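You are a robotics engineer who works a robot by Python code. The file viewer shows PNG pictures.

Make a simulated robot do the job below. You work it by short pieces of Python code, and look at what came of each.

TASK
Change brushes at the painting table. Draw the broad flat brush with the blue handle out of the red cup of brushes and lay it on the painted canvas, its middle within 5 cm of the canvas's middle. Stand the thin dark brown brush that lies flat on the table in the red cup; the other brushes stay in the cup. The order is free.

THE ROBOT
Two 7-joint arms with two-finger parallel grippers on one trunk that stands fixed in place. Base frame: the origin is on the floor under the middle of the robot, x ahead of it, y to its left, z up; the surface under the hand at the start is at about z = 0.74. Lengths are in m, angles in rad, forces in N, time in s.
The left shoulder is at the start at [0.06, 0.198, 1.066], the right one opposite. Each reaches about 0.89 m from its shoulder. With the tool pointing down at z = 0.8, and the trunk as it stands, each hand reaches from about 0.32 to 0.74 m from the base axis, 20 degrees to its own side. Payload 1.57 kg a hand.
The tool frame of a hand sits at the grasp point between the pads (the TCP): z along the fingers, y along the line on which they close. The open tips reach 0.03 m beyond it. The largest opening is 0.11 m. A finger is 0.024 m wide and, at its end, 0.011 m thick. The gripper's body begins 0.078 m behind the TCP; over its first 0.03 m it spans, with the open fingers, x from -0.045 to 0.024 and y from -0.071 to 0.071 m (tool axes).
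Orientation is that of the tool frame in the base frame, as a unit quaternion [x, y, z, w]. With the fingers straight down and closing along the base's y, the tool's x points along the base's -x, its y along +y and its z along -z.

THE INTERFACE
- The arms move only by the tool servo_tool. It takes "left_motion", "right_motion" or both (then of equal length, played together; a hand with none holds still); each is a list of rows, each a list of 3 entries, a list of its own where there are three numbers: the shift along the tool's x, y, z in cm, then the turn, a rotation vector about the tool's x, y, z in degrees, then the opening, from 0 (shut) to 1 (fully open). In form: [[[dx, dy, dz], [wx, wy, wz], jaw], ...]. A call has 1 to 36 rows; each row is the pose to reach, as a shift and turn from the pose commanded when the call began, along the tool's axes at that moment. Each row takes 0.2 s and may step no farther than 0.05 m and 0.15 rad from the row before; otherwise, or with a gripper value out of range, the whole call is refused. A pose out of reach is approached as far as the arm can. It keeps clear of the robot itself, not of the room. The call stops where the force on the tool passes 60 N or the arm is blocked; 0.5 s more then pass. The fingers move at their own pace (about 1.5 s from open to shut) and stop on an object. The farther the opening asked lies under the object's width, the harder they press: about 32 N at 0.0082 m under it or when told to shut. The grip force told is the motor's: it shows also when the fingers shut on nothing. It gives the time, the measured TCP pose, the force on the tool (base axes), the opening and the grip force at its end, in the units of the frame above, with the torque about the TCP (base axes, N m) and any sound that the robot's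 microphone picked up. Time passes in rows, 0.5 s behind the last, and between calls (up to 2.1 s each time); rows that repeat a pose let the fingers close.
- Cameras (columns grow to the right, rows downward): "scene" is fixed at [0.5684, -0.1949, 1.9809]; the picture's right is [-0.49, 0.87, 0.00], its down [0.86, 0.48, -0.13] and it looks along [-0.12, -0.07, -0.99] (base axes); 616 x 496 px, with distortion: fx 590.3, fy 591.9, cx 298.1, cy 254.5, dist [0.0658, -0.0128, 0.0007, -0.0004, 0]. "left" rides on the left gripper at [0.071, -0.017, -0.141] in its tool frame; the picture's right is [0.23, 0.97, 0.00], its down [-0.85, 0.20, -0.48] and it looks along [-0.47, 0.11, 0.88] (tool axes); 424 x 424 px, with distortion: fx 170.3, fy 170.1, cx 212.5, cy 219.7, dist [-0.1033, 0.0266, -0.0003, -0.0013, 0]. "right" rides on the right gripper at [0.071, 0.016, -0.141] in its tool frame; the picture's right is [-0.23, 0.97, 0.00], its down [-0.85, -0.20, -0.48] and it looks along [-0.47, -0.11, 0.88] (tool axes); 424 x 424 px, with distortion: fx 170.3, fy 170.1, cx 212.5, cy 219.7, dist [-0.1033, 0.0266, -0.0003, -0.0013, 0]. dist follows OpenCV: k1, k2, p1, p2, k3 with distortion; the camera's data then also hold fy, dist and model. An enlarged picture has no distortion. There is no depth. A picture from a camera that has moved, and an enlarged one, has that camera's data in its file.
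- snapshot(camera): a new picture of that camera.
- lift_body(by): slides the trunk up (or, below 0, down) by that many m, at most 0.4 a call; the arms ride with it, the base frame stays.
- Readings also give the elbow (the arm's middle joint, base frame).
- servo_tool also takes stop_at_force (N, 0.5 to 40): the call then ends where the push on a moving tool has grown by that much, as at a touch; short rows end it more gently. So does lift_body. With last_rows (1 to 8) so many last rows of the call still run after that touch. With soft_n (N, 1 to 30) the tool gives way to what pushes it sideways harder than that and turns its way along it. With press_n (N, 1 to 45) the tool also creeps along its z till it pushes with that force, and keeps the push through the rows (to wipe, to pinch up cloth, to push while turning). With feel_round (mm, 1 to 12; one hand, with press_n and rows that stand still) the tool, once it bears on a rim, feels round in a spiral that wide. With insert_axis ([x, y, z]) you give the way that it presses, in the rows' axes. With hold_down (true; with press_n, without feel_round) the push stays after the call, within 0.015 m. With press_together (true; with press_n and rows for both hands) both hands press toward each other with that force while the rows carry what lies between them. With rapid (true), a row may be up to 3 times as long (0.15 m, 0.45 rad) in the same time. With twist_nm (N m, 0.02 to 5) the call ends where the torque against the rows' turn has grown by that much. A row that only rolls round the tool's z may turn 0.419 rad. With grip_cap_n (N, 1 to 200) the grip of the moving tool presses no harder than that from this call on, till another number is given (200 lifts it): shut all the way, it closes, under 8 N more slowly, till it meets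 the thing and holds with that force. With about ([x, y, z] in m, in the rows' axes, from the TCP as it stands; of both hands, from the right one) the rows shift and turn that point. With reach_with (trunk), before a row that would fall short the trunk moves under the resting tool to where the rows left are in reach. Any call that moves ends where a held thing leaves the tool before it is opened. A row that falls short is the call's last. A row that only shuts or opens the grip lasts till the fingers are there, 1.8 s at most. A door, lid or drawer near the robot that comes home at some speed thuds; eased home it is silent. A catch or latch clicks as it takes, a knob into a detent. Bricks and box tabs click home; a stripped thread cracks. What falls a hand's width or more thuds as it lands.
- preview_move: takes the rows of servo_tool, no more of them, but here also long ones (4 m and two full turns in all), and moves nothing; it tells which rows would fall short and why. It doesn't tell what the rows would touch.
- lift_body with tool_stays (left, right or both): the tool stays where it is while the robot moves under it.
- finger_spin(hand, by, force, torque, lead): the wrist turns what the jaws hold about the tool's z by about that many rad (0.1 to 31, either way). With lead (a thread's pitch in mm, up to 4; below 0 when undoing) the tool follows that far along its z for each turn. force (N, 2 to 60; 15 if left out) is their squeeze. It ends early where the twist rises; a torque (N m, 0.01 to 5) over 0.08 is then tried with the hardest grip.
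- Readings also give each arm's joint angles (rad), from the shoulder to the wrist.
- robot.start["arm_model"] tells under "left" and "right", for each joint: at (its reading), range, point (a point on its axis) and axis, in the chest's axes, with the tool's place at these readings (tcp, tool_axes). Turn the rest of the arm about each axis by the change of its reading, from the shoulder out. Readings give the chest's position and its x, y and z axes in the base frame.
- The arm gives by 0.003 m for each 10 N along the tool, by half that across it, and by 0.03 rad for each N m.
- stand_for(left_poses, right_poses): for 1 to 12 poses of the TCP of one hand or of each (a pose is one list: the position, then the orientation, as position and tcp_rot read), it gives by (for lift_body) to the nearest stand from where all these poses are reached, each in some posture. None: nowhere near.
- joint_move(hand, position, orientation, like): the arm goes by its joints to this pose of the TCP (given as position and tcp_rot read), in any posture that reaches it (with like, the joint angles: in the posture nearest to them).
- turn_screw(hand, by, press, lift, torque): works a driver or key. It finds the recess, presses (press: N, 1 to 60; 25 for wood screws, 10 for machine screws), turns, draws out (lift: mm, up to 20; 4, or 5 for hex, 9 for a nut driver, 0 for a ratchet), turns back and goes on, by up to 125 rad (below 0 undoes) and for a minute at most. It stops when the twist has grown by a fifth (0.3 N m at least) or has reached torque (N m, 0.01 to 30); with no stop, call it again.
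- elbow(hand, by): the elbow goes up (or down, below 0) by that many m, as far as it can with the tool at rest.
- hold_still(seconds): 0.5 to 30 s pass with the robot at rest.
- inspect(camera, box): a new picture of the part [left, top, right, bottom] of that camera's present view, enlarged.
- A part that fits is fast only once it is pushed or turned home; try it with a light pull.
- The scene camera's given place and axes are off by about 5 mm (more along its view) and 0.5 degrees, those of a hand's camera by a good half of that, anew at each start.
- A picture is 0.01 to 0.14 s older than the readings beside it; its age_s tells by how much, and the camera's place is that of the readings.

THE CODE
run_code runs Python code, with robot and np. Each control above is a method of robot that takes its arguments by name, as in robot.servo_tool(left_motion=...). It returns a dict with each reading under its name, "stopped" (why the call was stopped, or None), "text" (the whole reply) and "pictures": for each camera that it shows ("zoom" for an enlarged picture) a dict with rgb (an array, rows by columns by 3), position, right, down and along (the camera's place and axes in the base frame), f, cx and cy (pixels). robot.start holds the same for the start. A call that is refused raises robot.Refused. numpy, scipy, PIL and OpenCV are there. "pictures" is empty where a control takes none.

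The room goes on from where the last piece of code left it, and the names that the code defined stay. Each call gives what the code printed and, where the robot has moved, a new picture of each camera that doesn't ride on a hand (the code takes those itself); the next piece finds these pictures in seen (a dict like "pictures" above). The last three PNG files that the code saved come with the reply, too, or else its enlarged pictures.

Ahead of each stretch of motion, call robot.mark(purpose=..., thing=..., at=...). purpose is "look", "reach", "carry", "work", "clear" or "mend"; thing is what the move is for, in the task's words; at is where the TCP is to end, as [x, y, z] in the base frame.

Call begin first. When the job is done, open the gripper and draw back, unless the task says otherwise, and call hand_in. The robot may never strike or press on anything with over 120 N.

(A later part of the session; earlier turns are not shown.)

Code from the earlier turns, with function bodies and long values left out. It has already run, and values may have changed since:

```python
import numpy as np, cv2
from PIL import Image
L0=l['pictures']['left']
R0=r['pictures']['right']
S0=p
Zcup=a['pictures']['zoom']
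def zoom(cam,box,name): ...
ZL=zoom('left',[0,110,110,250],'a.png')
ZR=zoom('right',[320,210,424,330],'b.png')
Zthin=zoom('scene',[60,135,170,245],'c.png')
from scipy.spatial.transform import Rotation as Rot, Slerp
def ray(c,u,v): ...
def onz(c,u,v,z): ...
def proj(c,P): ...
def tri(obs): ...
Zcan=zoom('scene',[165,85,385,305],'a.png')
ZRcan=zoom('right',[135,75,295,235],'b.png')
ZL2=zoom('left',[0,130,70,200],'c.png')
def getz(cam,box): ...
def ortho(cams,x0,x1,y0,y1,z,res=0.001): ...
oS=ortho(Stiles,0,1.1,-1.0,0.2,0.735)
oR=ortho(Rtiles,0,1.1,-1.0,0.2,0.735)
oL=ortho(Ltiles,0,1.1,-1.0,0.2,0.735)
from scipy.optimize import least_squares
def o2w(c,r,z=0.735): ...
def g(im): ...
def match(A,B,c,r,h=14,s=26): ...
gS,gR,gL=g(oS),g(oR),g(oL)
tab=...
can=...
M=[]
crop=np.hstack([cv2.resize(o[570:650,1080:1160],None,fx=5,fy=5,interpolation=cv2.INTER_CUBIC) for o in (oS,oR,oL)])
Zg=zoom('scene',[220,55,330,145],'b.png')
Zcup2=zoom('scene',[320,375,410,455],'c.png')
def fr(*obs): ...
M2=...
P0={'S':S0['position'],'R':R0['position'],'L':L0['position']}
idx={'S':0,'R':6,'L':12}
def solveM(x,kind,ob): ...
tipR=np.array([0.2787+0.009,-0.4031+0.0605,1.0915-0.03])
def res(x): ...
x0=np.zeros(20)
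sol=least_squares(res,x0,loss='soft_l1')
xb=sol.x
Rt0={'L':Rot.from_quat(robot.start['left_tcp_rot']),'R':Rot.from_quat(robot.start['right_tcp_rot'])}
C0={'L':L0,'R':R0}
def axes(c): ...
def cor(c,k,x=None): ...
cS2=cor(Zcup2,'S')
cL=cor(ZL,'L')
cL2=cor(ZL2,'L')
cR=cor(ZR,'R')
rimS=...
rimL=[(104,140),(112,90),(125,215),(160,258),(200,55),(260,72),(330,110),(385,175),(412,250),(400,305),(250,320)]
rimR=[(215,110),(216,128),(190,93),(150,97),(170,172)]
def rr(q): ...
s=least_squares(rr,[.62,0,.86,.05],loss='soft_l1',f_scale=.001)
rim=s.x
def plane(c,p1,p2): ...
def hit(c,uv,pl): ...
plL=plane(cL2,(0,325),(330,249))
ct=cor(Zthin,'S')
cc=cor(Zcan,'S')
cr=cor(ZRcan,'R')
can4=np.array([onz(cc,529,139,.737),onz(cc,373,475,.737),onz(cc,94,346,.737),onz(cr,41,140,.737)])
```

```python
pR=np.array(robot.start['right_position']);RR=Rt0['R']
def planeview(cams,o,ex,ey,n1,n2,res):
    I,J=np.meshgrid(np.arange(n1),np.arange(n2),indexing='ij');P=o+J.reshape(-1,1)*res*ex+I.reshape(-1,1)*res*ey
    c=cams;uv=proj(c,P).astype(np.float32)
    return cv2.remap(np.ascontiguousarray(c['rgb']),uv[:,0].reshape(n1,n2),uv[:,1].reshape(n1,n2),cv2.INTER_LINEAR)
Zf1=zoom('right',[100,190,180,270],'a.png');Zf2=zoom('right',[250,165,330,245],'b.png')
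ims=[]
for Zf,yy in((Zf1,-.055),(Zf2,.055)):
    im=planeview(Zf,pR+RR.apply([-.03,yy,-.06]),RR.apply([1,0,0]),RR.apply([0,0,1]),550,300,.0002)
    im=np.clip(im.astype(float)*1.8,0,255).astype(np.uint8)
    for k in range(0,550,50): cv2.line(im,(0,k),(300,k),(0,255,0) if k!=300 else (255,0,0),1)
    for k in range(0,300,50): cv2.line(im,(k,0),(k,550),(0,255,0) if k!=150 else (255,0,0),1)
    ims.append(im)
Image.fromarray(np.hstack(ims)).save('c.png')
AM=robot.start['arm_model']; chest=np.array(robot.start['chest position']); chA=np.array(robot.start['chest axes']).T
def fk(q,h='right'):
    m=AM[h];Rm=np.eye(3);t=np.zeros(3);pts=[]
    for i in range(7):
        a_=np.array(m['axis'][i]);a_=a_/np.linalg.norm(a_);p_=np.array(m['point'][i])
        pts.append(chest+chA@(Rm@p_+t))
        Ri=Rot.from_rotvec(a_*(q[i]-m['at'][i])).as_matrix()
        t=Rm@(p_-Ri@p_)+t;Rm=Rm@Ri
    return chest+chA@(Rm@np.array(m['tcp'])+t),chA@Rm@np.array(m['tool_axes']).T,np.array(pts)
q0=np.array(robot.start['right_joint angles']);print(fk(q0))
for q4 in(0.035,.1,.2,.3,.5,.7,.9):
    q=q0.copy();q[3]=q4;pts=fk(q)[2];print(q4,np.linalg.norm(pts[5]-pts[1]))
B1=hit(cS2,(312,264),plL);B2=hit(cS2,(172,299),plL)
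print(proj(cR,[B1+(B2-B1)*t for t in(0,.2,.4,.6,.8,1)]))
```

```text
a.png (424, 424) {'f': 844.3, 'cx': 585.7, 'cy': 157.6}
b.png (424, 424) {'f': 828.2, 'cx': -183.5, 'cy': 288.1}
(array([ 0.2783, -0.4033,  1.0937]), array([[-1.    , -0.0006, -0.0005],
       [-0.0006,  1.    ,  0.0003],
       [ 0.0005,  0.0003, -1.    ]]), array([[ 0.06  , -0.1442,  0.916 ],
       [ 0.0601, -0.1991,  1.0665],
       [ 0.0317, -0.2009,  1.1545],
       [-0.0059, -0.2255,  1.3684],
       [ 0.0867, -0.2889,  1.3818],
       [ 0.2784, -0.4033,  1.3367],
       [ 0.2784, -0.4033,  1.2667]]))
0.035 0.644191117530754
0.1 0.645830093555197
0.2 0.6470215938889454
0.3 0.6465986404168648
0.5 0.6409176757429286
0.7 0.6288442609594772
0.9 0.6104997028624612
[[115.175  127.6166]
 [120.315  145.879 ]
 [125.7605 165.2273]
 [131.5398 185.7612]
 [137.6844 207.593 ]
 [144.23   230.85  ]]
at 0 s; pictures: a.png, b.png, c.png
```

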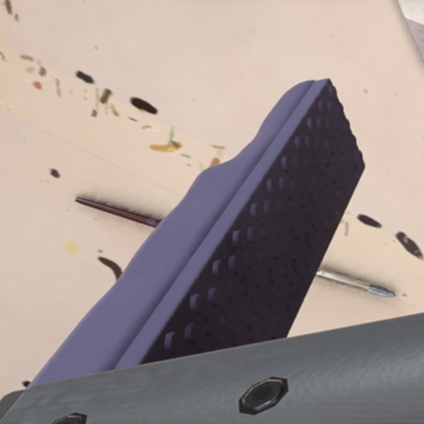

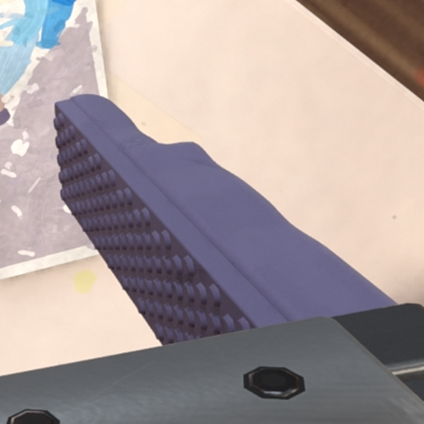

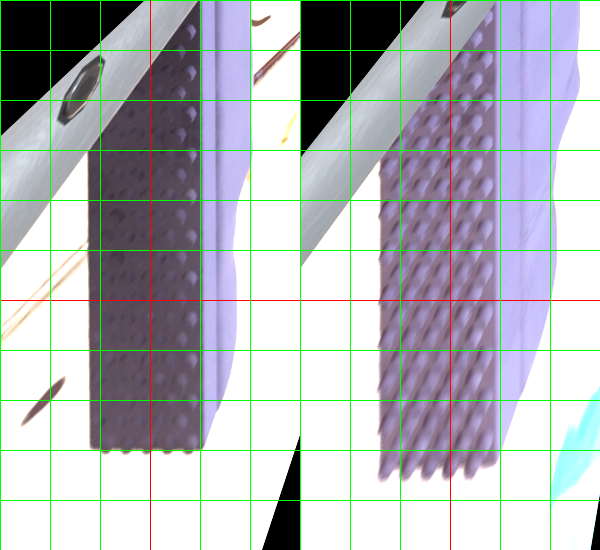

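```python
def U(v): v=np.array(v,float);return v/np.linalg.norm(v)
bdir=U(B2-B1);print(bdir)
cupc=np.array([rim[0],rim[1]])
obst=[]
def seg(a,b,r,n=15): 
    for t in np.linspace(0,1,n): obst.append(np.r_[np.array(a)*(1-t)+np.array(b)*t,r])
seg((.562,-.0196,.8815),(.578,-.018,.85),.005);seg((.577,.041,.92),(.593,.02,.85),.005);seg((.594,.05,.89),(.604,.027,.85),.006)
seg((.626,.046,.881),(.625,.03,.85),.003);seg((.692,.025,1.002),(.645,.015,.85),.005,30);seg((.679,-.007,.898),(.66,-.01,.85),.004);seg((.672,.025,.87),(.655,.012,.85),.004)
for t in np.linspace(0,2*np.pi,60): obst.append(np.r_[cupc+.048*np.array([np.cos(t),np.sin(t)]),.848,.002])
obst=np.array(obst)
def boxd(P,lo,hi): 
    d=np.maximum(np.array(lo)-P,P-np.array(hi));return np.linalg.norm(np.maximum(d,0),axis=1)+np.minimum(d.max(1),0)
def clear(p,Rm,w,ob=None):
    ob=obst if ob is None else ob
    P=(ob[:,:3]-p)@Rm
    bx={'f+':([-.012,w/2,-.078],[.012,w/2+.015,.03]),'f-':([-.012,-w/2-.015,-.078],[.012,-w/2,.03]),'body':([-.045,-.075,-.108],[.026,.075,-.078]),'back':([-.05,-.075,-.2],[.04,.075,-.108]),'cam':([0,-.02,-.175],[.1,.05,-.115])}
    return {k:round(float((boxd(P,*v)-ob[:,3]).min()),3) for k,v in bx.items()}
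def frame(b,az,tilt):
    # b: handle end -> bristles; tool x toward handle end; tool z leans toward handle end by tilt
    hdir=np.array([np.cos(np.radians(az)),np.sin(np.radians(az)),0]);n=U(hdir-np.array([0,0,1])*(hdir@b)/b[2])
    t=np.radians(tilt);z=n*np.cos(t)-b*np.sin(t);x=-b*np.cos(t)-n*np.sin(t)
    return np.c_[x,np.cross(z,x),z]
lim=np.array(AM['right']['range'])
def ik(p,Rm,qs,wq=0.003):
    def f(q):
        a,b,_=fk(q);return np.r_[(a-p)*10,Rot.from_matrix(b@Rm.T).as_rotvec()*3,wq*(q-qs)]
    s=least_squares(f,np.clip(qs,lim[:,0]+.05,lim[:,1]-.05),bounds=(lim[:,0]+.04,lim[:,1]-.04));return s.x,np.linalg.norm(s.fun[:6])
G=B2-bdir*0.016
wdir=U([.6,.77,.22])
for az in(-15,0,15,30,45):
    for tilt in(0,10,20,30):
        Rm=frame(bdir,az,tilt);p_=G-Rm[:,2]*.022
        q,e=ik(p_,Rm,q0)
        print(az,tilt,Rm[:,2].round(2),'flat',round(np.degrees(np.arccos(abs(Rm[:,1]@wdir)))),clear(p_,Rm,.04),q.round(2),round(e,3),fk(q)[2][3].round(2))
```

```text
[ 0.1815 -0.3984  0.8991]
-15 0 [ 0.92 -0.25 -0.3 ] flat 17 {'f+': 0.011, 'f-': 0.032, 'body': 0.001, 'back': 0.021, 'cam': 0.032} [-0.26  0.94  0.2   1.96  0.77 -1.29 -0.3 ] 0.0 [ 0.32 -0.18  1.24]
-15 10 [ 0.88 -0.17 -0.45] flat 17 {'f+': 0.011, 'f-': 0.032, 'body': 0.019, 'back': 0.03, 'cam': 0.038} [-0.25  0.81  0.19  1.98  0.87 -1.05 -0.39] 0.0 [ 0.3  -0.2   1.26]
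-15 20 [ 0.8  -0.1  -0.59] flat 17 {'f+': 0.011, 'f-': 0.031, 'body': 0.037, 'back': 0.046, 'cam': 0.048} [-0.23  0.72  0.17  1.96  1.02 -0.8  -0.55] 0.0 [ 0.28 -0.22  1.28]
-15 30 [ 0.71 -0.01 -0.71] flat 17 {'f+': 0.012, 'f-': 0.031, 'body': 0.055, 'back': 0.064, 'cam': 0.06} [ 0.24  0.8   0.71  1.89 -1.97  0.88  2.15] 0.0 [ 0.3  -0.3   1.24]
0 0 [ 0.98  0.   -0.2 ] flat 33 {'f+': 0.014, 'f-': 0.033, 'body': 0.017, 'back': 0.036, 'cam': 0.043} [ 0.07  0.94  0.36  2.1   0.26 -1.32 -0.26] 0.0 [ 0.33 -0.26  1.21]
0 10 [ 0.93  0.07 -0.35] flat 33 {'f+': 0.015, 'f-': 0.033, 'body': 0.031, 'back': 0.049, 'cam': 0.052} [ 0.05  0.79  0.33  2.12  0.35 -1.03 -0.27] 0.0 [ 0.3  -0.27  1.25]
0 20 [ 0.86  0.14 -0.49] flat 33 {'f+': 0.016, 'f-': 0.032, 'body': 0.045, 'back': 0.063, 'cam': 0.064} [ 0.02  0.68  0.28  2.09  0.46 -0.72 -0.32] 0.0 [ 0.28 -0.27  1.27]
0 30 [ 0.76  0.2  -0.62] flat 33 {'f+': 0.018, 'f-': 0.031, 'body': 0.059, 'back': 0.077, 'cam': 0.077} [-0.1   0.6   0.13  2.01  0.62 -0.39 -0.42] 0.0 [ 0.26 -0.26  1.29]
15 0 [ 0.96  0.26 -0.08] flat 49 {'f+': 0.022, 'f-': 0.033, 'body': 0.023, 'back': 0.045, 'cam': 0.052} [ 0.52  1.05  0.58  2.11 -0.31 -1.17 -0.35] 0.0 [ 0.31 -0.36  1.14]
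15 10 [ 0.92  0.32 -0.23] flat 49 {'f+': 0.023, 'f-': 0.034, 'body': 0.039, 'back': 0.057, 'cam': 0.061} [ 0.47  0.88  0.55  2.14 -0.19 -0.92 -0.28] 0.0 [ 0.3  -0.35  1.19]
15 20 [ 0.84  0.38 -0.38] flat 49 {'f+': 0.025, 'f-': 0.033, 'body': 0.055, 'back': 0.071, 'cam': 0.072} [ 0.44  0.75  0.54  2.11 -0.11 -0.64 -0.25] 0.0 [ 0.28 -0.35  1.23]
15 30 [ 0.74  0.42 -0.52] flat 49 {'f+': 0.025, 'f-': 0.032, 'body': 0.071, 'back': 0.087, 'cam': 0.085} [ 0.4   0.67  0.51  2.03 -0.02 -0.33 -0.26] 0.0 [ 0.27 -0.34  1.25]
30 0 [0.87 0.5  0.05] flat 66 {'f+': 0.03, 'f-': 0.034, 'body': 0.036, 'back': 0.061, 'cam': 0.069} [ 0.89  1.25  0.79  2.   -0.9  -0.81 -0.28] 0.0 [ 0.27 -0.43  1.06]
30 10 [ 0.82  0.56 -0.11] flat 66 {'f+': 0.031, 'f-': 0.035, 'body': 0.049, 'back': 0.071, 'cam': 0.078} [ 0.91  1.14  0.85  2.02 -0.78 -0.58 -0.28] 0.0 [ 0.26 -0.43  1.09]
30 20 [ 0.75  0.61 -0.26] flat 66 {'f+': 0.033, 'f-': 0.034, 'body': 0.062, 'back': 0.084, 'cam': 0.088} [ 0.93  1.07  0.94  2.   -0.6  -0.32 -0.38] 0.0 [ 0.25 -0.44  1.12]
30 30 [ 0.66  0.63 -0.41] flat 66 {'f+': 0.033, 'f-': 0.033, 'body': 0.076, 'back': 0.097, 'cam': 0.1} [ 0.87  0.97  0.94  1.93 -0.33 -0.08 -0.52] 0.0 [ 0.25 -0.43  1.15]
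45 0 [0.7  0.7  0.17] flat 82 {'f+': 0.035, 'f-': 0.035, 'body': 0.055, 'back': 0.078, 'cam': 0.082} [ 0.61  1.12  0.4   1.76  1.81  1.07 -2.78] 0.0 [ 0.31 -0.38  1.11]
45 10 [0.65 0.76 0.01] flat 82 {'f+': 0.037, 'f-': 0.036, 'body': 0.066, 'back': 0.09, 'cam': 0.093} [ 0.59  1.    0.39  1.79  1.73  0.9  -2.64] 0.0 [ 0.3  -0.38  1.15]
45 20 [ 0.59  0.79 -0.15] flat 82 {'f+': 0.039, 'f-': 0.034, 'body': 0.076, 'back': 0.101, 'cam': 0.106} [ 1.12  1.46  1.21  1.77 -0.25  0.22 -1.18] 0.0 [ 0.23 -0.45  1.  ]
45 30 [ 0.51  0.8  -0.3 ] flat 82 {'f+': 0.039, 'f-': 0.034, 'body': 0.087, 'back': 0.112, 'cam': 0.119} [ 0.98  1.22  1.09  1.72 -0.08  0.3  -1.13] 0.0 [ 0.25 -0.44  1.07]
at 0 s; pictures: none, as the robot has not moved
```

```python
T1=onz(ct,202,44,0.737);T2=onz(ct,395,466,0.737);Tf=onz(ct,341,348,.737)
tdir=U(T2-T1);print(np.linalg.norm(T2-T1),np.linalg.norm(Tf-T1),tdir)
def thinframe(phi,tilt=0):
    n=np.array([tdir[1],-tdir[0],0]);z=np.array([0,0,-1])*np.cos(np.radians(phi))+n*np.sin(np.radians(phi));x=-tdir
    t=np.radians(tilt);z,x=z*np.cos(t)+x*np.sin(t),x*np.cos(t)-z*np.sin(t)
    return np.c_[x,np.cross(z,x),z]
cmd={'p':pR.copy(),'R':RR.as_matrix()}
def row(p,Rm,j,base=None):
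    b=base or cmd
    return [list(map(float,b['R'].T@(p-b['p'])*100)),list(map(float,np.degrees(Rot.from_matrix(b['R'].T@Rm).as_rotvec()))),float(j)]
for phi in(0,3,5,7,10):
    Rm=thinframe(phi);p_=T1+tdir*.15-Rm[:,2]*.027
    q,e=ik(p_,Rm,q0);print(phi,q.round(2),round(e,3))
    print(robot.preview_move(right_motion=[row(p_+[0,0,.06],Rm,.3),row(p_,Rm,.3)])['text'])
    print(robot.stand_for(right_poses=[list(map(float,np.r_[p_,Rot.from_matrix(Rm).as_quat()]))])['text'])
```

```text
0.22699101913996877 0.16453326607709456 [0.5752 0.818  0.    ]
0 [ 0.8   1.29  0.    0.22 -0.25  1.36 -1.74] 0.05
right hand would fall short: row 1, 2 (row 1: joint 6 at its end (1 is at the shoulder); short by 0.008 m and 0.017 rad; no clear posture reaches the last pose from here; it does with the tool turned by [-0.157, -0.209, 0.0] rad about the base axes; with reach_with the robot looks for a place from which the rows are in reach)
by: None
3 [ 0.86  1.14  0.19  0.53 -0.43  1.2  -1.67] 0.0
every row is in reach
by: None
5 [ 0.88  1.07  0.21  0.68 -0.45  1.09 -1.64] 0.0
every row is in reach
by: None
7 [ 0.9   1.01  0.22  0.79 -0.47  1.01 -1.61] 0.0
every row is in reach
by: None
10 [ 0.93  0.95  0.24  0.92 -0.5   0.9  -1.58] 0.0
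every row is in reach
by: 0.0
at 0 s; pictures: scene
```

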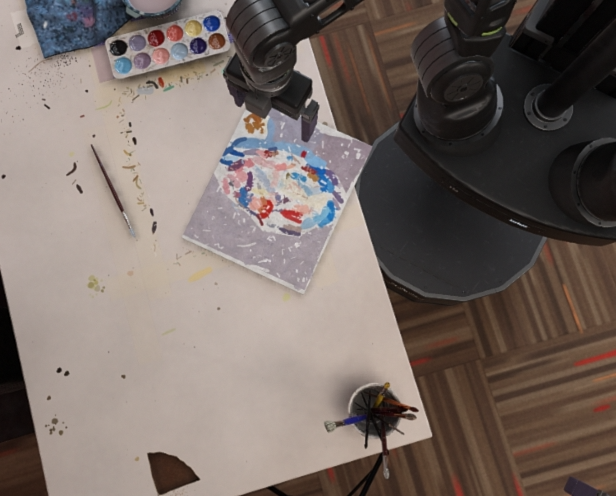

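```python
from scipy.interpolate import CubicSpline
from scipy.spatial.transform import RotationSpline
cmd['j']=1.0
def path(wps,vmax=0.04,wmax=0.12,nmin=2,ease=(True,True),start=None):
    st=start or cmd
    W=[(st['p'],st['R'],st['j'])]+list(wps)
    s=[0]
    for a_,b_ in zip(W[:-1],W[1:]):
        s.append(s[-1]+max(np.linalg.norm(b_[0]-a_[0])/vmax,Rot.from_matrix(a_[1].T@b_[1]).magnitude()/wmax,1e-3))
    s=np.array(s);cs=CubicSpline(s,np.array([w[0] for w in W]),bc_type='natural');sl=Slerp(s,Rot.from_matrix([w[1] for w in W]))
    n=max(nmin,int(np.ceil(s[-1])))
    while True:
        v=np.ones(n)
        k=np.arange(n)
        if ease[0]: v=np.minimum(v,(k+1)/3.)
        if ease[1]: v=np.minimum(v,(n-k)/3.)
        u=np.minimum(np.cumsum(v)/v.sum()*s[-1],s[-1])
        P=cs(np.r_[0,u]);Rs=sl(np.r_[0,u])
        if np.linalg.norm(np.diff(P,axis=0),axis=1).max()<=vmax*1.08 and (Rs[:-1].inv()*Rs[1:]).magnitude().max()<=wmax*1.08: break
        n+=1
    J=np.interp(u,s,[w[2] for w in W])
    return [(P[i+1],Rs[i+1].as_matrix(),J[i]) for i in range(n)]
def prev(ps): return robot.preview_move(right_motion=[row(*w) for w in ps])['text']
def run(ps,**kw):
    global last
    last=robot.servo_tool(right_motion=[row(*w) for w in ps],**kw)
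    pm=np.array(last['right_position']);Rm=Rot.from_quat(last['right_tcp_rot']).as_matrix()
    e=pm-ps[-1][0];er=Rot.from_matrix(Rm@ps[-1][1].T).as_rotvec()
    if last['stopped']: cmd.update(p=pm,R=Rm,j=ps[-1][2])
    else: cmd.update(p=np.array(ps[-1][0]),R=ps[-1][1],j=ps[-1][2])
    print(len(ps),'rows; err',e,er,'stopped',last['stopped']);print('\n'.join(x for x in last['text'].split('\n') if not x.startswith('left_')))
    return last
def snap(cam,name=None):
    c=robot.snapshot(camera=cam)['pictures'][cam]
    if name: Image.fromarray(c['rgb']).resize((848,848),Image.LANCZOS).save(name)
    return c
Rb=frame(bdir,-5,20);pg=G-Rb[:,2]*.022
pre=pg-Rb[:,2]*0.05
ps=path([(pre,Rb,.38)])
print(len(ps),prev(ps+[(pg,Rb,.38),(pg+bdir*.08,Rb,.38),(pg+bdir*.16,Rb,.38)]))
print([min(clear(p_,R_,j*.11).values()) for p_,R_,j in ps])
if 'every row' in prev(ps):
    robot.mark(purpose='reach',thing='broad flat brush with the blue handle',at=list(map(float,pg)))
    run(ps)
    R1=snap('right','a.png')
```

```text
14 every row is in reach
[0.433, 0.407, 0.367, 0.328, 0.289, 0.252, 0.215, 0.178, 0.141, 0.106, 0.078, 0.062, 0.059, 0.053]
14 rows; err [-0.0002  0.0001  0.0019] [ 0.0036  0.0007 -0.0003] stopped None
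time: 4.4
right_position: [0.5951, -0.0595, 0.937]
right_tcp_rot: [0.168, 0.858, 0.126, 0.47]
right_ft_force: [-0.2, -0.1, 0.0]
right_moment: [0.0, 0.0, 0.01]
right_width: 0.0407
right_gripper_force: 0.1
right_joint angles: [1.857, -0.894, 2.091, 2.225, 0.03, -0.424, 0.937]
right_elbow: [0.1609, -0.0389, 1.3137]
right joints allow a turn about the tool's z of: [2.793, -5.061]
trunk travel left (down, up): [-0.514, 0.076]
chest position: [0.0029, 0.0009, 1.0663]
chest axes: [[1.0, 0.0, -0.0017], [0.0, 1.0, -0.0008], [0.0017, 0.0008, 1.0]]
at 4 s; pictures: scene, a.png
```

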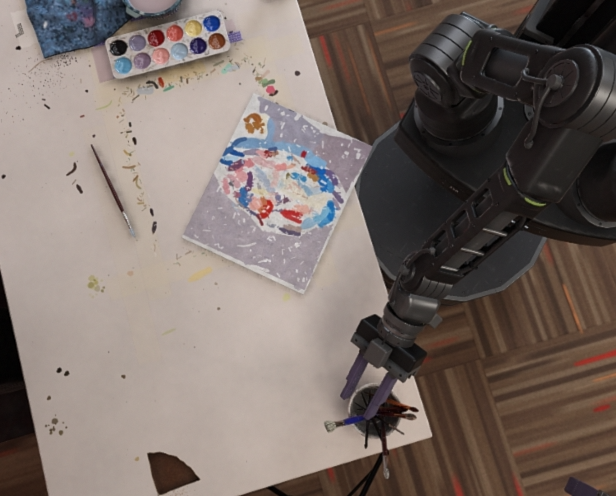

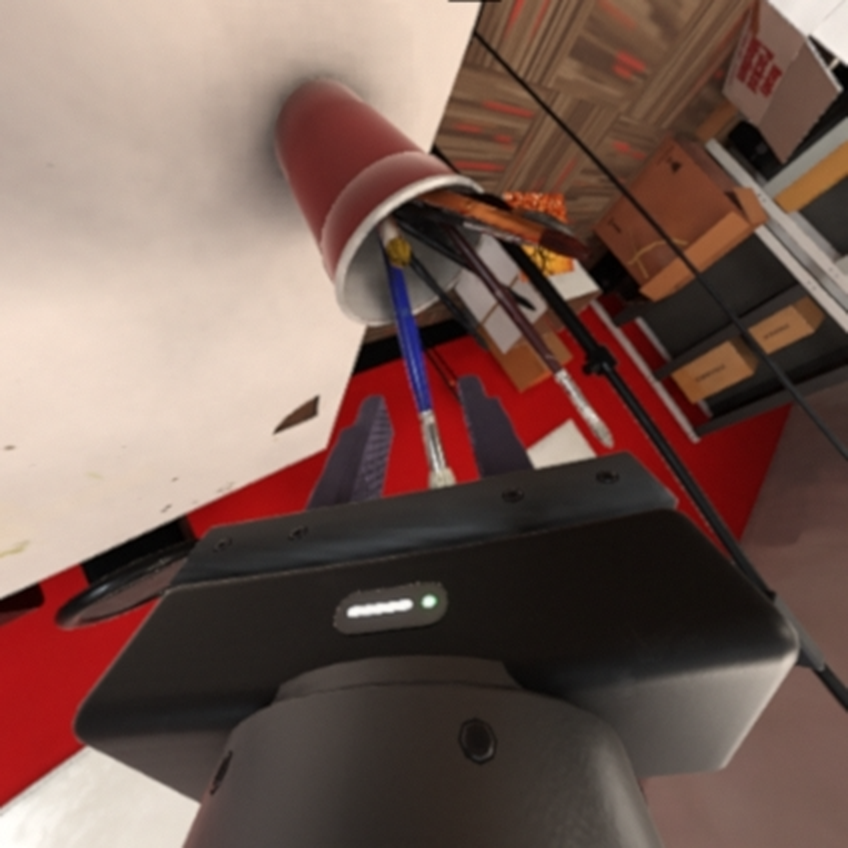

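```python
st1=last
ZR1=zoom('right',[160,130,280,250],'a.png')
ZS1=zoom('scene',[315,355,425,445],'b.png')
ZR1b=zoom('right',[130,25,330,225],'c.png')
c1=cor(ZR1,'R');print(proj(c1,[B1,B2,G]))
print(proj(cor(ZR1b,'R'),[(.577,.0412,.9198),(.6713,.0214,.9416),(.6787,-.0067,.8982),(.692,.0251,1.0018),(.562,-.0196,.8815)]))
pm=np.array(last['right_position']);Rm=Rot.from_quat(last['right_tcp_rot']).as_matrix()
tips=[pm+Rm@np.array([x,y,.03]) for x in(-.012,.012) for y in(-.0203,.0203)]
print(proj(cor(ZS1,'S'),tips));print(proj(c1,tips));print(proj(ZR1,tips))
```

```text
a.png (424, 424) {'f': 577.2, 'cx': 184.2, 'cy': 318.6}
b.png (616, 500) {'f': 3321.3, 'cx': -94.6, 'cy': -560.9}
c.png (424, 424) {'f': 325.3, 'cx': 173.7, 'cy': 413.1}
[[126.4659 -44.6924]
 [192.3292 257.6971]
 [183.617  217.6979]]
[[349.9876 220.2578]
 [307.5045 344.479 ]
 [236.1093 322.0689]
 [360.0707 415.9714]
 [159.3165 233.511 ]]
[[162.4004 246.4064]
 [262.3456 331.7413]
 [203.4691 221.462 ]
 [302.3201 304.7886]]
[[137.5062 307.6659]
 [255.0074 283.21  ]
 [117.9732 243.2292]
 [242.3076 215.782 ]]
[[134.0361 302.5774]
 [253.8737 277.4785]
 [113.6886 236.4488]
 [240.5833 208.1279]]
at 4 s; pictures: a.png, b.png, c.png
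```

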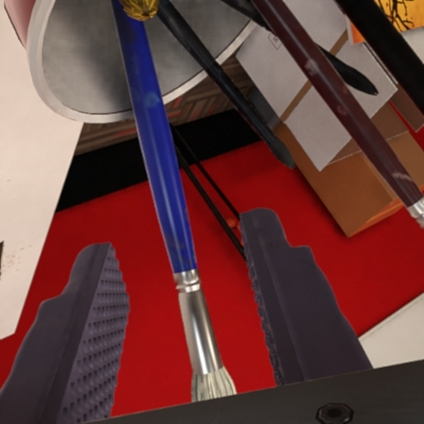

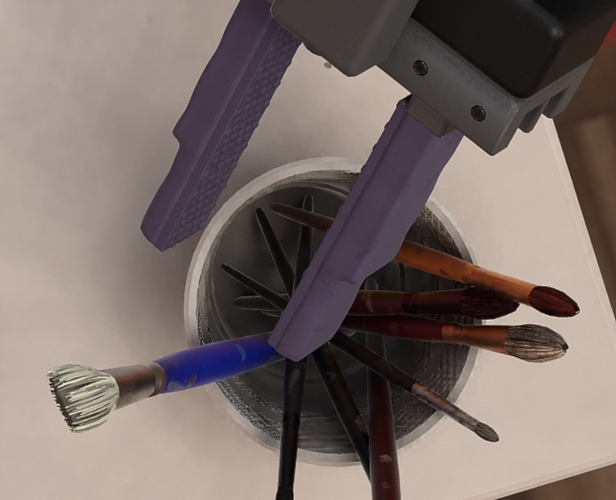

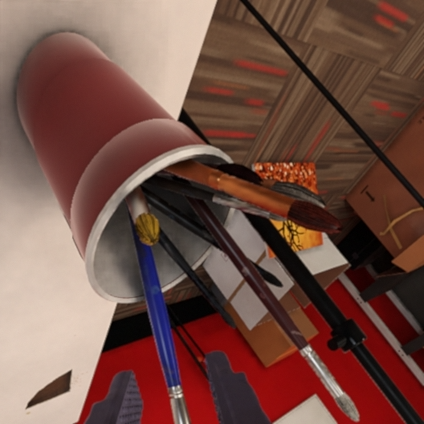

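```python
# general bundle: each obs = (key, camera position, camera rotation relative to start, ray)
def ob(k,c,u,v):
    o,d=ray(c,u,v);return (k,o,np.eye(3) if k=='S' else axes(c)@axes(C0[k]).T,d)
PT=[(kind,[(k,P0[k],np.eye(3),U(d)) for k,d in o_.items()],None) for kind,o_ in M2]
for i,uv in zip(range(-6,-1),[(342,225),(304.5,349),(234,327),(357,420),(151,238)]): PT[i][1].append(ob('R',ZR1b,*uv))
PT.append(('f',[ob('S',Zcup2,172,299),ob('R',ZR1,186,273)],None))
PT.append(('k',[ob('S',ZS1,215,296.5)],pm+Rm@np.array([-.0115,0,.03])))
PT.append(('k',[ob('R',ZR1,176,227.5)],pm+Rm@np.array([.0115,0,.03])))
PT[-11][1].append(ob('R',ZR1b,72,371))
def solveP(x,kind,obs,X0):
    rs=[(o+Rr@x[idx[k]:idx[k]+3],Rot.from_rotvec(Rr@x[idx[k]+3:idx[k]+6]).apply(d)) for k,o,Rr,d in obs]
    if kind=='k': X=X0
    else:
        A=np.zeros((3,3));b=np.zeros(3)
        for o,d in rs:
            Mx=np.eye(3)-np.outer(d,d);A+=Mx;b+=Mx@o
        if kind!='f':
            z=x[18] if kind=='t' else x[19]; A[2,2]+=1e4;b[2]+=1e4*z
        X=np.linalg.solve(A,b)
    return X,np.concatenate([np.cross(d,X-o) for o,d in rs])
def res2(x):
    out=[solveP(x,*p_)[1]/(0.001 if p_[0]=='f' else 0.0005) for p_ in PT]
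    out+= [x[0:3]/np.array([.005,.005,.008]),x[3:6]/0.007,x[6:9]/.0025,x[9:12]/.004,x[12:15]/.0025,x[15:18]/.004]
    return np.concatenate(out)
sol=least_squares(res2,xb,loss='soft_l1');xb=sol.x;print(xb,sol.cost)
for p_ in PT[-13:]:
    X,e=solveP(xb,*p_);print(p_[0],X,np.abs(e).max().round(4))
c1=cor(ZR1,'R');cS2=cor(Zcup2,'S')
plS=plane(cS2,(312,264),(172,299))
Bs=[hit(c1,uv,plS) for uv in[(133,35),(186,273),(210,378)]];print(Bs)
bnew=U(Bs[1]-Bs[0]);print(bnew,bdir,B2)
plL=plane(cor(ZL2,'L'),(0,325),(330,249));print([plL[0]@b_-plL[1] for b_ in Bs])
plR=plane(c1,(133,35),(186,273));Btip=hit(cS2,(60,327),plR);print('tip',Btip,np.linalg.norm(Btip-Bs[1]))
print('end',Bs[1]-bnew*(Bs[1][2]-.738)/bnew[2],(Bs[1][2]-.738)/bnew[2])
```

```text
[-0.004  -0.0014 -0.0046 -0.0081  0.0003 -0.009  -0.0032  0.0001  0.0052
  0.0032 -0.0022  0.0014 -0.0004 -0.0045 -0.     -0.0035  0.0028  0.0004
  0.7391  0.7433] 25.185762162756536
t [ 0.5055 -0.064   0.7391] 0.0003
t [ 0.9643 -0.2983  0.7391] 0.0002
t [ 0.9061 -0.2459  0.7391] 0.0011
t [0.609  0.1241 0.7391] 0.0006
f [0.5756 0.0386 0.9228] 0.0011
f [0.6693 0.0187 0.9452] 0.0007
f [ 0.6766 -0.0093  0.9024] 0.001
f [0.6898 0.0224 1.0052] 0.0003
f [ 0.5605 -0.0224  0.884 ] 0.0011
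f [0.6246 0.0429 0.8848] 0.0006
f [ 0.6566 -0.0656  0.9177] 0.0014
k [ 0.6263 -0.0624  0.93  ] 0.0003
k [ 0.6148 -0.0531  0.9124] 0.0002
[array([ 0.6436, -0.0309,  0.8332]), array([ 0.6604, -0.0677,  0.9166]), array([ 0.6682, -0.085 ,  0.9568])]
[ 0.1812 -0.3966  0.8999] [ 0.1815 -0.3984  0.8991] [ 0.6592 -0.0619  0.9116]
[np.float64(0.0013851714146771998), np.float64(0.0013112630687721616), np.float64(0.001122298714401948)]
tip [ 0.6722 -0.0934  0.975 ] 0.06480725521596106
end [0.6244 0.011  0.738 ] 0.1985026362204565
at 4 s; pictures: none, as the robot has not moved
```

```python
bdir=bnew
o,d=ray(c1,185,272);F=o+d*(0.6585-o[0])/d[0];print(F)
G=F-bdir*.019
Rb=frame(bdir,-5,20);pg=G-Rb[:,2]*.021
print(pg,clear(pg,Rb,.04))
off=np.array([0,0,.0015])
ps=path([(pg-off,Rb,.30)],vmax=.02)
run(ps)
ZR2=zoom('right',[160,150,280,270],'a.png')
ZS2=zoom('scene',[315,365,415,455],'b.png')
```

```text
[ 0.6585 -0.0675  0.9165]
[ 0.6372 -0.0611  0.9104] {'f+': 0.018, 'f-': 0.035, 'body': 0.043, 'back': 0.058, 'cam': 0.064}
4 rows; err [0.0013 0.001  0.0025] [ 0.0013  0.0025 -0.0053] stopped None
time: 5.5
right_position: [0.6385, -0.0601, 0.9114]
right_tcp_rot: [0.169, 0.858, 0.123, 0.47]
right_ft_force: [-0.2, -0.6, 0.0]
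right_moment: [0.01, 0.0, 0.01]
right_width: 0.033
right_gripper_force: 0.1
right_joint angles: [2.026, -0.984, 2.178, 2.066, -0.002, -0.426, 0.965]
right_elbow: [0.2052, -0.039, 1.2876]
right joints allow a turn about the tool's z of: [2.618, -4.887]
trunk travel left (down, up): [-0.514, 0.076]
chest position: [0.0031, 0.0009, 1.0663]
chest axes: [[1.0, 0.0, -0.002], [0.0, 1.0, -0.0008], [0.002, 0.0008, 1.0]]
a.png (424, 424) {'f': 582.8, 'cx': 184.4, 'cy': 247.0}
b.png (616, 500) {'f': 3329.0, 'cx': -67.6, 'cy': -618.4}
at 5 s; pictures: scene, a.png, b.png
```

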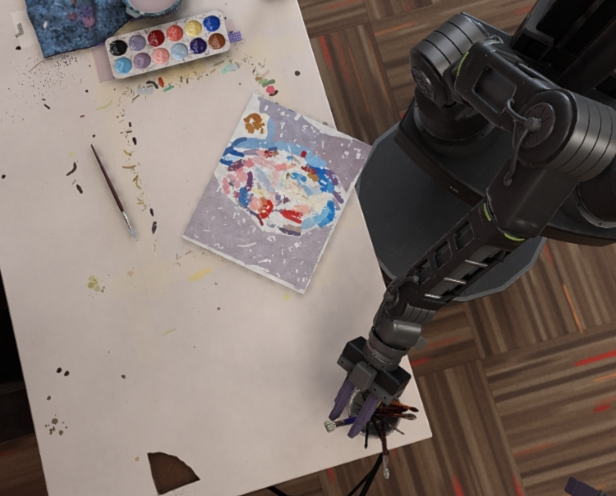

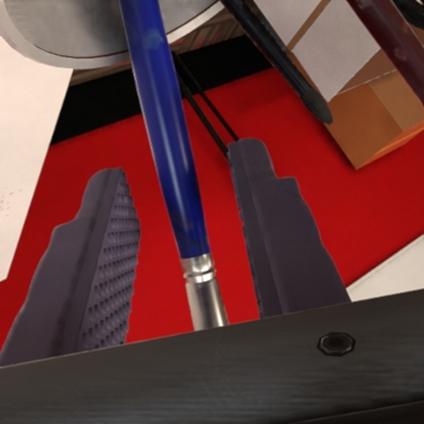

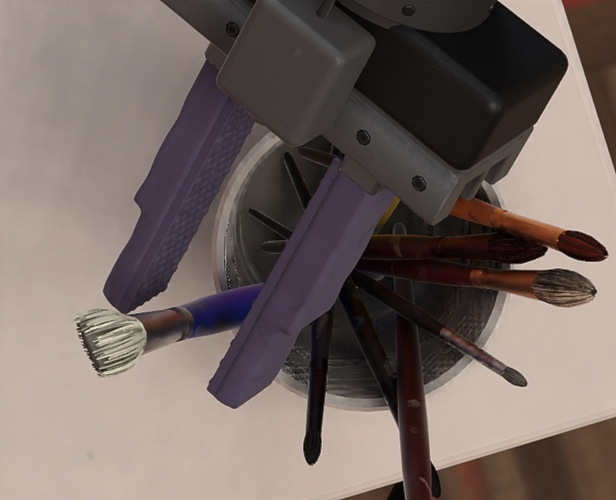

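```python
p0=cmd['p'].copy()
run([(p0,Rb,0.0)])
print(last['right_width'])
if 0.005<last['right_width']<0.015:
    robot.mark(purpose='carry',thing='broad flat brush with the blue handle',at=list(map(float,p0+bdir*.15)))
    run(path([(p0+bdir*.07,Rb,0.)],vmax=.012))
ZR3=zoom('right',[120,20,360,260],'a.png')
ZS3=zoom('scene',[305,365,425,485],'b.png')
ZL3=zoom('left',[0,110,110,250],'c.png')
```

```text
1 rows; err [ 0.0014 -0.      0.0031] [ 0.0007  0.004  -0.0033] stopped None
time: 6.4
right_position: [0.6386, -0.0611, 0.912]
right_tcp_rot: [0.168, 0.858, 0.123, 0.469]
right_ft_force: [0.4, 0.9, 0.6]
right_mean force: [0.07, -0.24, -0.09]
right_moment: [0.02, -0.03, -0.01]
right_width: 0.0099
right_gripper_force: 31.8
right_joint angles: [2.025, -0.983, 2.178, 2.068, -0.002, -0.424, 0.963]
right_elbow: [0.2041, -0.0373, 1.288]
right joints allow a turn about the tool's z of: [2.618, -4.887]
trunk travel left (down, up): [-0.514, 0.076]
chest position: [0.003, 0.0009, 1.0663]
chest axes: [[1.0, 0.0, -0.0019], [0.0, 1.0, -0.0008], [0.0019, 0.0008, 1.0]]
0.0099
8 rows; err [0.0002 0.0006 0.001 ] [ 0.0007  0.004  -0.0033] stopped None
time: 8.6
right_position: [0.6501, -0.0883, 0.9729]
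right_tcp_rot: [0.168, 0.858, 0.123, 0.469]
right_ft_force: [0.5, -0.6, -0.4]
right_moment: [-0.02, -0.02, 0.02]
right_width: 0.0099
right_gripper_force: 32.1
right_joint angles: [2.021, -0.787, 2.117, 2.053, -0.129, -0.298, 0.918]
right_elbow: [0.1925, -0.0853, 1.3274]
right joints allow a turn about the tool's z of: [2.793, -5.236]
trunk travel left (down, up): [-0.514, 0.076]
chest position: [0.003, 0.0008, 1.0663]
chest axes: [[1.0, 0.0, -0.0019], [0.0, 1.0, -0.0007], [0.0019, 0.0007, 1.0]]
a.png (424, 424) {'f': 272.0, 'cx': 163.2, 'cy': 354.0}
b.png (616, 500) {'f': 2505.4, 'cx': 25.3, 'cy': -465.1}
c.png (424, 424) {'f': 466.8, 'cx': 669.0, 'cy': 331.6}
at 9 s; pictures: scene, a.png, b.png, c.png
```

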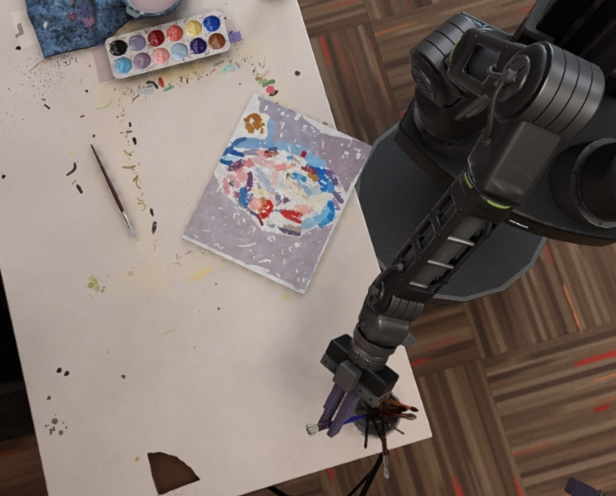

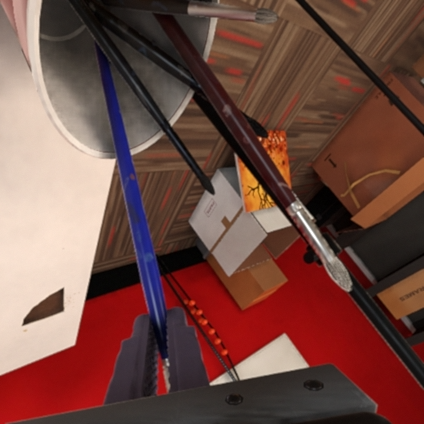

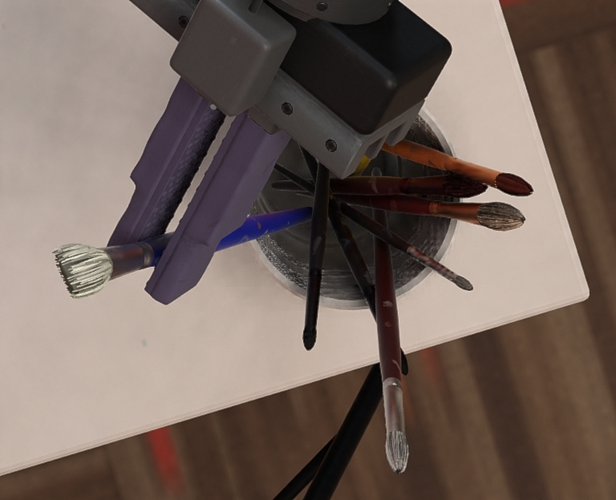

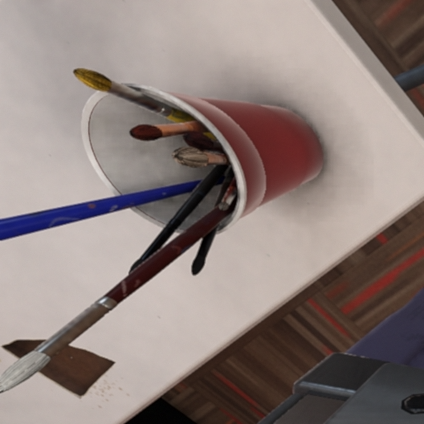

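```python
cc=cor(Zcan,'S');cr=cor(ZRcan,'R');zc=xb[19]
Zcan2=getz('scene',[165,85,385,305]);Image.fromarray(Zcan2['rgb']).save('a.png')
can4=np.array([onz(cc,529,139,zc),onz(cc,373,475,zc),onz(cc,94,346,zc),onz(cr,41,140,zc)]);CM=can4.mean(0);print(can4,CM)
def laypose(psi,pitch=3.0,gap=0.0):
    b=np.array([np.cos(np.radians(psi))*np.cos(np.radians(pitch)),np.sin(np.radians(psi))*np.cos(np.radians(pitch)),np.sin(np.radians(pitch))])
    n=U(np.array([0,0,-1])+b*b[2]);t=np.radians(20);z=n*np.cos(t)-b*np.sin(t);x=-b*np.cos(t)-n*np.sin(t)
    Rm=np.c_[x,np.cross(z,x),z];p_=CM+b*.043-z*.0205
    p_[2]=zc+gap-(Rm@np.array([-.012,0,.03]))[2]
    return p_,Rm
bt=np.array([-np.cos(np.radians(20)),0,-np.sin(np.radians(20))]);endt=np.array([0,0,.0205])-bt*.175
for psi in(-30,0,20,45):
    pl,Rl=laypose(psi)
    out=p0+bdir*.15
    ps1=path([(out,Rb,0.)],vmax=.02,ease=(True,False))
    stt={'p':out,'R':Rb,'j':0.}
    sl=Slerp([0,1],Rot.from_matrix([Rb,Rl]))
    ps2=path([(out+np.array([-.005,-.06,.015]),sl(.08).as_matrix(),0.),(np.array([.50,-.32,.96]),sl(.6).as_matrix(),0.),(pl+[0,0,.05],Rl,0.)],start=stt,ease=(False,True))
    ps=ps1+ps2
    Rth=thinframe(6);pth=T1+tdir*.15-Rth[:,2]*.03
    print(psi,len(ps),prev(ps+[(pl,Rl,0),(pl+[0,0,.06],Rl,0),(pth+[0,0,.06],Rth,0),(pth,Rth,0)]))
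    if psi==0: print(np.array([p_+R_@endt for p_,R_,j in ps]))
```

```text
[[ 0.1348 -0.2602  0.7433]
 [ 0.4841 -0.237   0.7433]
 [ 0.5035 -0.5209  0.7433]
 [ 0.1519 -0.5443  0.7433]] [ 0.3186 -0.3906  0.7433]
-30 20 right hand would fall short: row 15, 16, 17, 18, 19, 20, 21, 22, 23, 24 (row 15: joint 1 at its end (1 is at the shoulder); short by 0.032 m and 0.07 rad; another posture of the arm reaches the last pose; with reach_with the robot looks for a place from which the rows are in reach)
0 20 right hand would fall short: row 15, 16, 17, 18, 19, 20, 21, 22, 23, 24 (row 15: joint 1 at its end (1 is at the shoulder); short by 0.022 m and 0.052 rad; another posture of the arm reaches the last pose; with reach_with the robot looks for a place from which the rows are in reach)
[[ 0.6368 -0.0209  0.8097]
 [ 0.6392 -0.0262  0.8217]
 [ 0.6429 -0.0342  0.8397]
 [ 0.6465 -0.0421  0.8577]
 [ 0.6501 -0.05    0.8756]
 [ 0.6378 -0.0873  0.8864]
 [ 0.6185 -0.1227  0.8933]
 [ 0.5861 -0.1557  0.8946]
 [ 0.5477 -0.1853  0.891 ]
 [ 0.5053 -0.2122  0.8837]
 [ 0.4608 -0.2367  0.8739]
 [ 0.416  -0.2594  0.8629]
 [ 0.3729 -0.2808  0.8517]
 [ 0.3338 -0.3007  0.8406]
 [ 0.2988 -0.3197  0.8302]
 [ 0.2669 -0.3381  0.8207]
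 [ 0.2379 -0.3559  0.8121]
 [ 0.2113 -0.3734  0.8042]
 [ 0.1947 -0.3849  0.7992]
 [ 0.1868 -0.3906  0.7967]]
20 19 right hand would fall short: row 15, 16, 17, 18, 19, 20, 21, 22, 23 (row 15: joint 1 at its end (1 is at the shoulder); short by 0.023 m and 0.07 rad; another posture of the arm reaches the last pose; with reach_with the robot looks for a place from which the rows are in reach)
45 21 right hand would fall short: row 22, 23, 24, 25 (row 22: joint 1 at its end (1 is at the shoulder); short by 0.049 m and 0.0 rad; another posture of the arm reaches the last pose; with reach_with the robot looks for a place from which the rows are in reach)
at 9 s; pictures: scene, a.png
```

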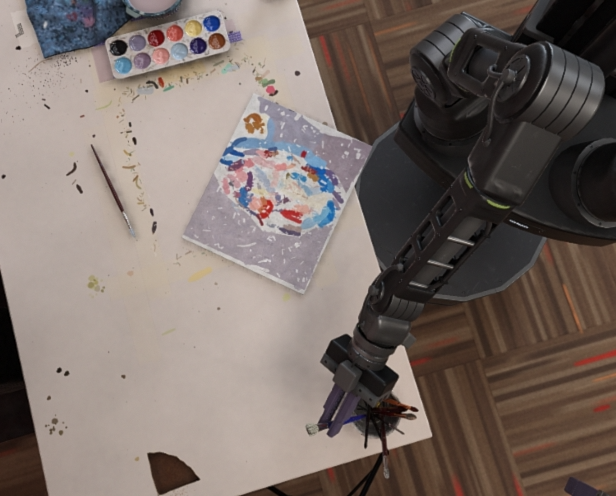

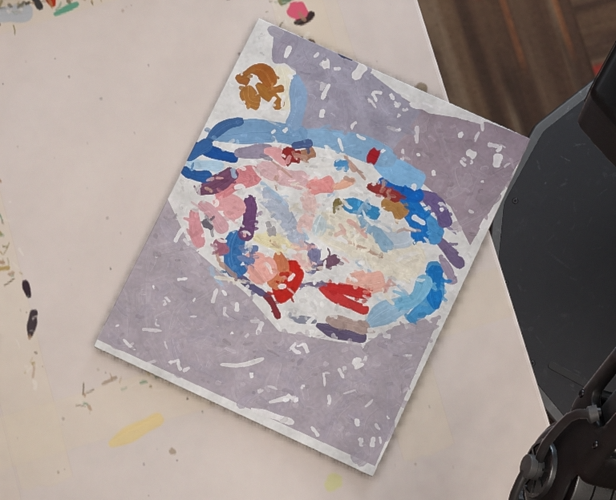

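```python
out=p0+bdir*.165
run(path([(out,Rb,0.)],vmax=.025))
qa=np.array(last['right_joint angles']);chest=np.array(last['chest position'])
ZL4=zoom('left',[0,110,110,250],'a.png')
R4=snap('right','b.png')
def jsim(qa,qb,pts_t,n=21):
    out=[]
    for t in np.linspace(0,1,n):
        p_,R_,pts=fk(qa+(qb-qa)*t);out.append([p_+R_@v for v in pts_t]+[pts[3]])
    return np.array(out)
def ik1(p,Rm,qs,q1):
    def f(q):
        a,b,_=fk(q);return np.r_[(a-p)*10,Rot.from_matrix(b@Rm.T).as_rotvec()*3,q[0]-q1]
    s=least_squares(f,np.clip(qs,lim[:,0]+.05,lim[:,1]-.05),bounds=(lim[:,0]+.04,lim[:,1]-.04));return s.x,np.linalg.norm(s.fun)
for psi in(0,20):
    pl,Rl=laypose(psi)
    for q1 in(0.4,.8,1.2,1.5,1.8,2.0):
        qb,e=ik1(pl+[0,0,.07],Rl,np.array([q1,.3,q1-.5,1.9,0,1.,0]),q1)
        ql,e2=ik1(pl,Rl,qb,q1)
        T=jsim(qa,qb,[np.zeros(3),endt]);dv=T[:,0]-T[0,0];u=U(dv[-1])
        print(psi,q1,qb.round(2),round(e,3),'dev',np.linalg.norm(dv-np.outer(dv@u,u),axis=1).max().round(3),'minz end',T[:,1,2].min().round(3),'elbow',T[-1,2].round(2),'first',(T[2,1]-T[0,1]).round(3))
```

```text
6 rows; err [-0.0005 -0.0003  0.0003] [ 0.0007  0.004  -0.0033] stopped None
time: 10.7
right_position: [0.6666, -0.1268, 1.0577]
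right_tcp_rot: [0.168, 0.858, 0.123, 0.469]
right_ft_force: [0.2, -0.6, -0.9]
right_moment: [0.02, -0.04, -0.01]
right_width: 0.0099
right_gripper_force: 31.6
right_joint angles: [2.037, -0.536, 2.093, 1.951, -0.271, -0.072, 0.841]
right_elbow: [0.1654, -0.1553, 1.3548]
right joints allow a turn about the tool's z of: [3.665, -5.411]
trunk travel left (down, up): [-0.514, 0.076]
chest position: [0.003, 0.0006, 1.0663]
chest axes: [[1.0, 0.0, -0.0019], [0.0, 1.0, -0.0005], [0.0019, 0.0005, 1.0]]
a.png (424, 424) {'f': 466.8, 'cx': 669.0, 'cy': 331.6}
0 0.4 [ 0.4   0.37 -0.05  1.94 -0.49  1.03 -0.09] 0.0 dev 0.171 minz end 0.807 elbow [ 0.19 -0.35  1.3 ] first [-0.007 -0.064  0.043]
0 0.8 [ 0.8   0.39  0.42  1.94 -0.67  1.11  0.04] 0.0 dev 0.153 minz end 0.813 elbow [ 0.18 -0.38  1.29] first [-0.011 -0.06   0.032]
0 1.2 [ 1.2   0.54  0.92  1.94 -0.89  1.25  0.2 ] 0.0 dev 0.134 minz end 0.817 elbow [ 0.15 -0.43  1.25] first [-0.018 -0.054  0.024]
0 1.5 [ 1.41  0.69  1.19  1.97 -1.05  1.37  0.3 ] 0.121 dev 0.122 minz end 0.813 elbow [ 0.13 -0.46  1.21] first [-0.023 -0.051  0.02 ]
0 1.8 [ 1.51  0.71  1.29  2.02 -1.09  1.37  0.32] 0.358 dev 0.114 minz end 0.809 elbow [ 0.11 -0.47  1.21] first [-0.026 -0.052  0.016]
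0 2.0 [ 1.58  0.73  1.35  2.05 -1.11  1.37  0.32] 0.52 dev 0.109 minz end 0.807 elbow [ 0.1  -0.47  1.21] first [-0.028 -0.052  0.014]
20 0.4 [ 0.4   0.34  0.05  2.04 -0.64  1.   -0.24] 0.0 dev 0.153 minz end 0.807 elbow [ 0.19 -0.34  1.31] first [-0.012 -0.064  0.036]
20 0.8 [ 0.8   0.38  0.5   2.04 -0.8   1.09 -0.12] 0.0 dev 0.135 minz end 0.814 elbow [ 0.17 -0.38  1.29] first [-0.017 -0.06   0.026]
20 1.2 [ 1.2   0.54  0.99  2.04 -1.01  1.27  0.03] 0.0 dev 0.116 minz end 0.817 elbow [ 0.15 -0.43  1.25] first [-0.024 -0.055  0.018]
20 1.5 [ 1.39  0.68  1.22  2.07 -1.14  1.37  0.1 ] 0.145 dev 0.107 minz end 0.813 elbow [ 0.13 -0.46  1.22] first [-0.029 -0.053  0.014]
20 1.8 [ 1.5   0.7   1.32  2.12 -1.17  1.37  0.1 ] 0.382 dev 0.099 minz end 0.809 elbow [ 0.11 -0.47  1.21] first [-0.032 -0.054  0.01 ]
20 2.0 [ 1.56  0.71  1.38  2.14 -1.19  1.37  0.1 ] 0.543 dev 0.094 minz end 0.807 elbow [ 0.1  -0.47  1.21] first [-0.033 -0.055  0.008]
at 11 s; pictures: scene, a.png, b.png
```

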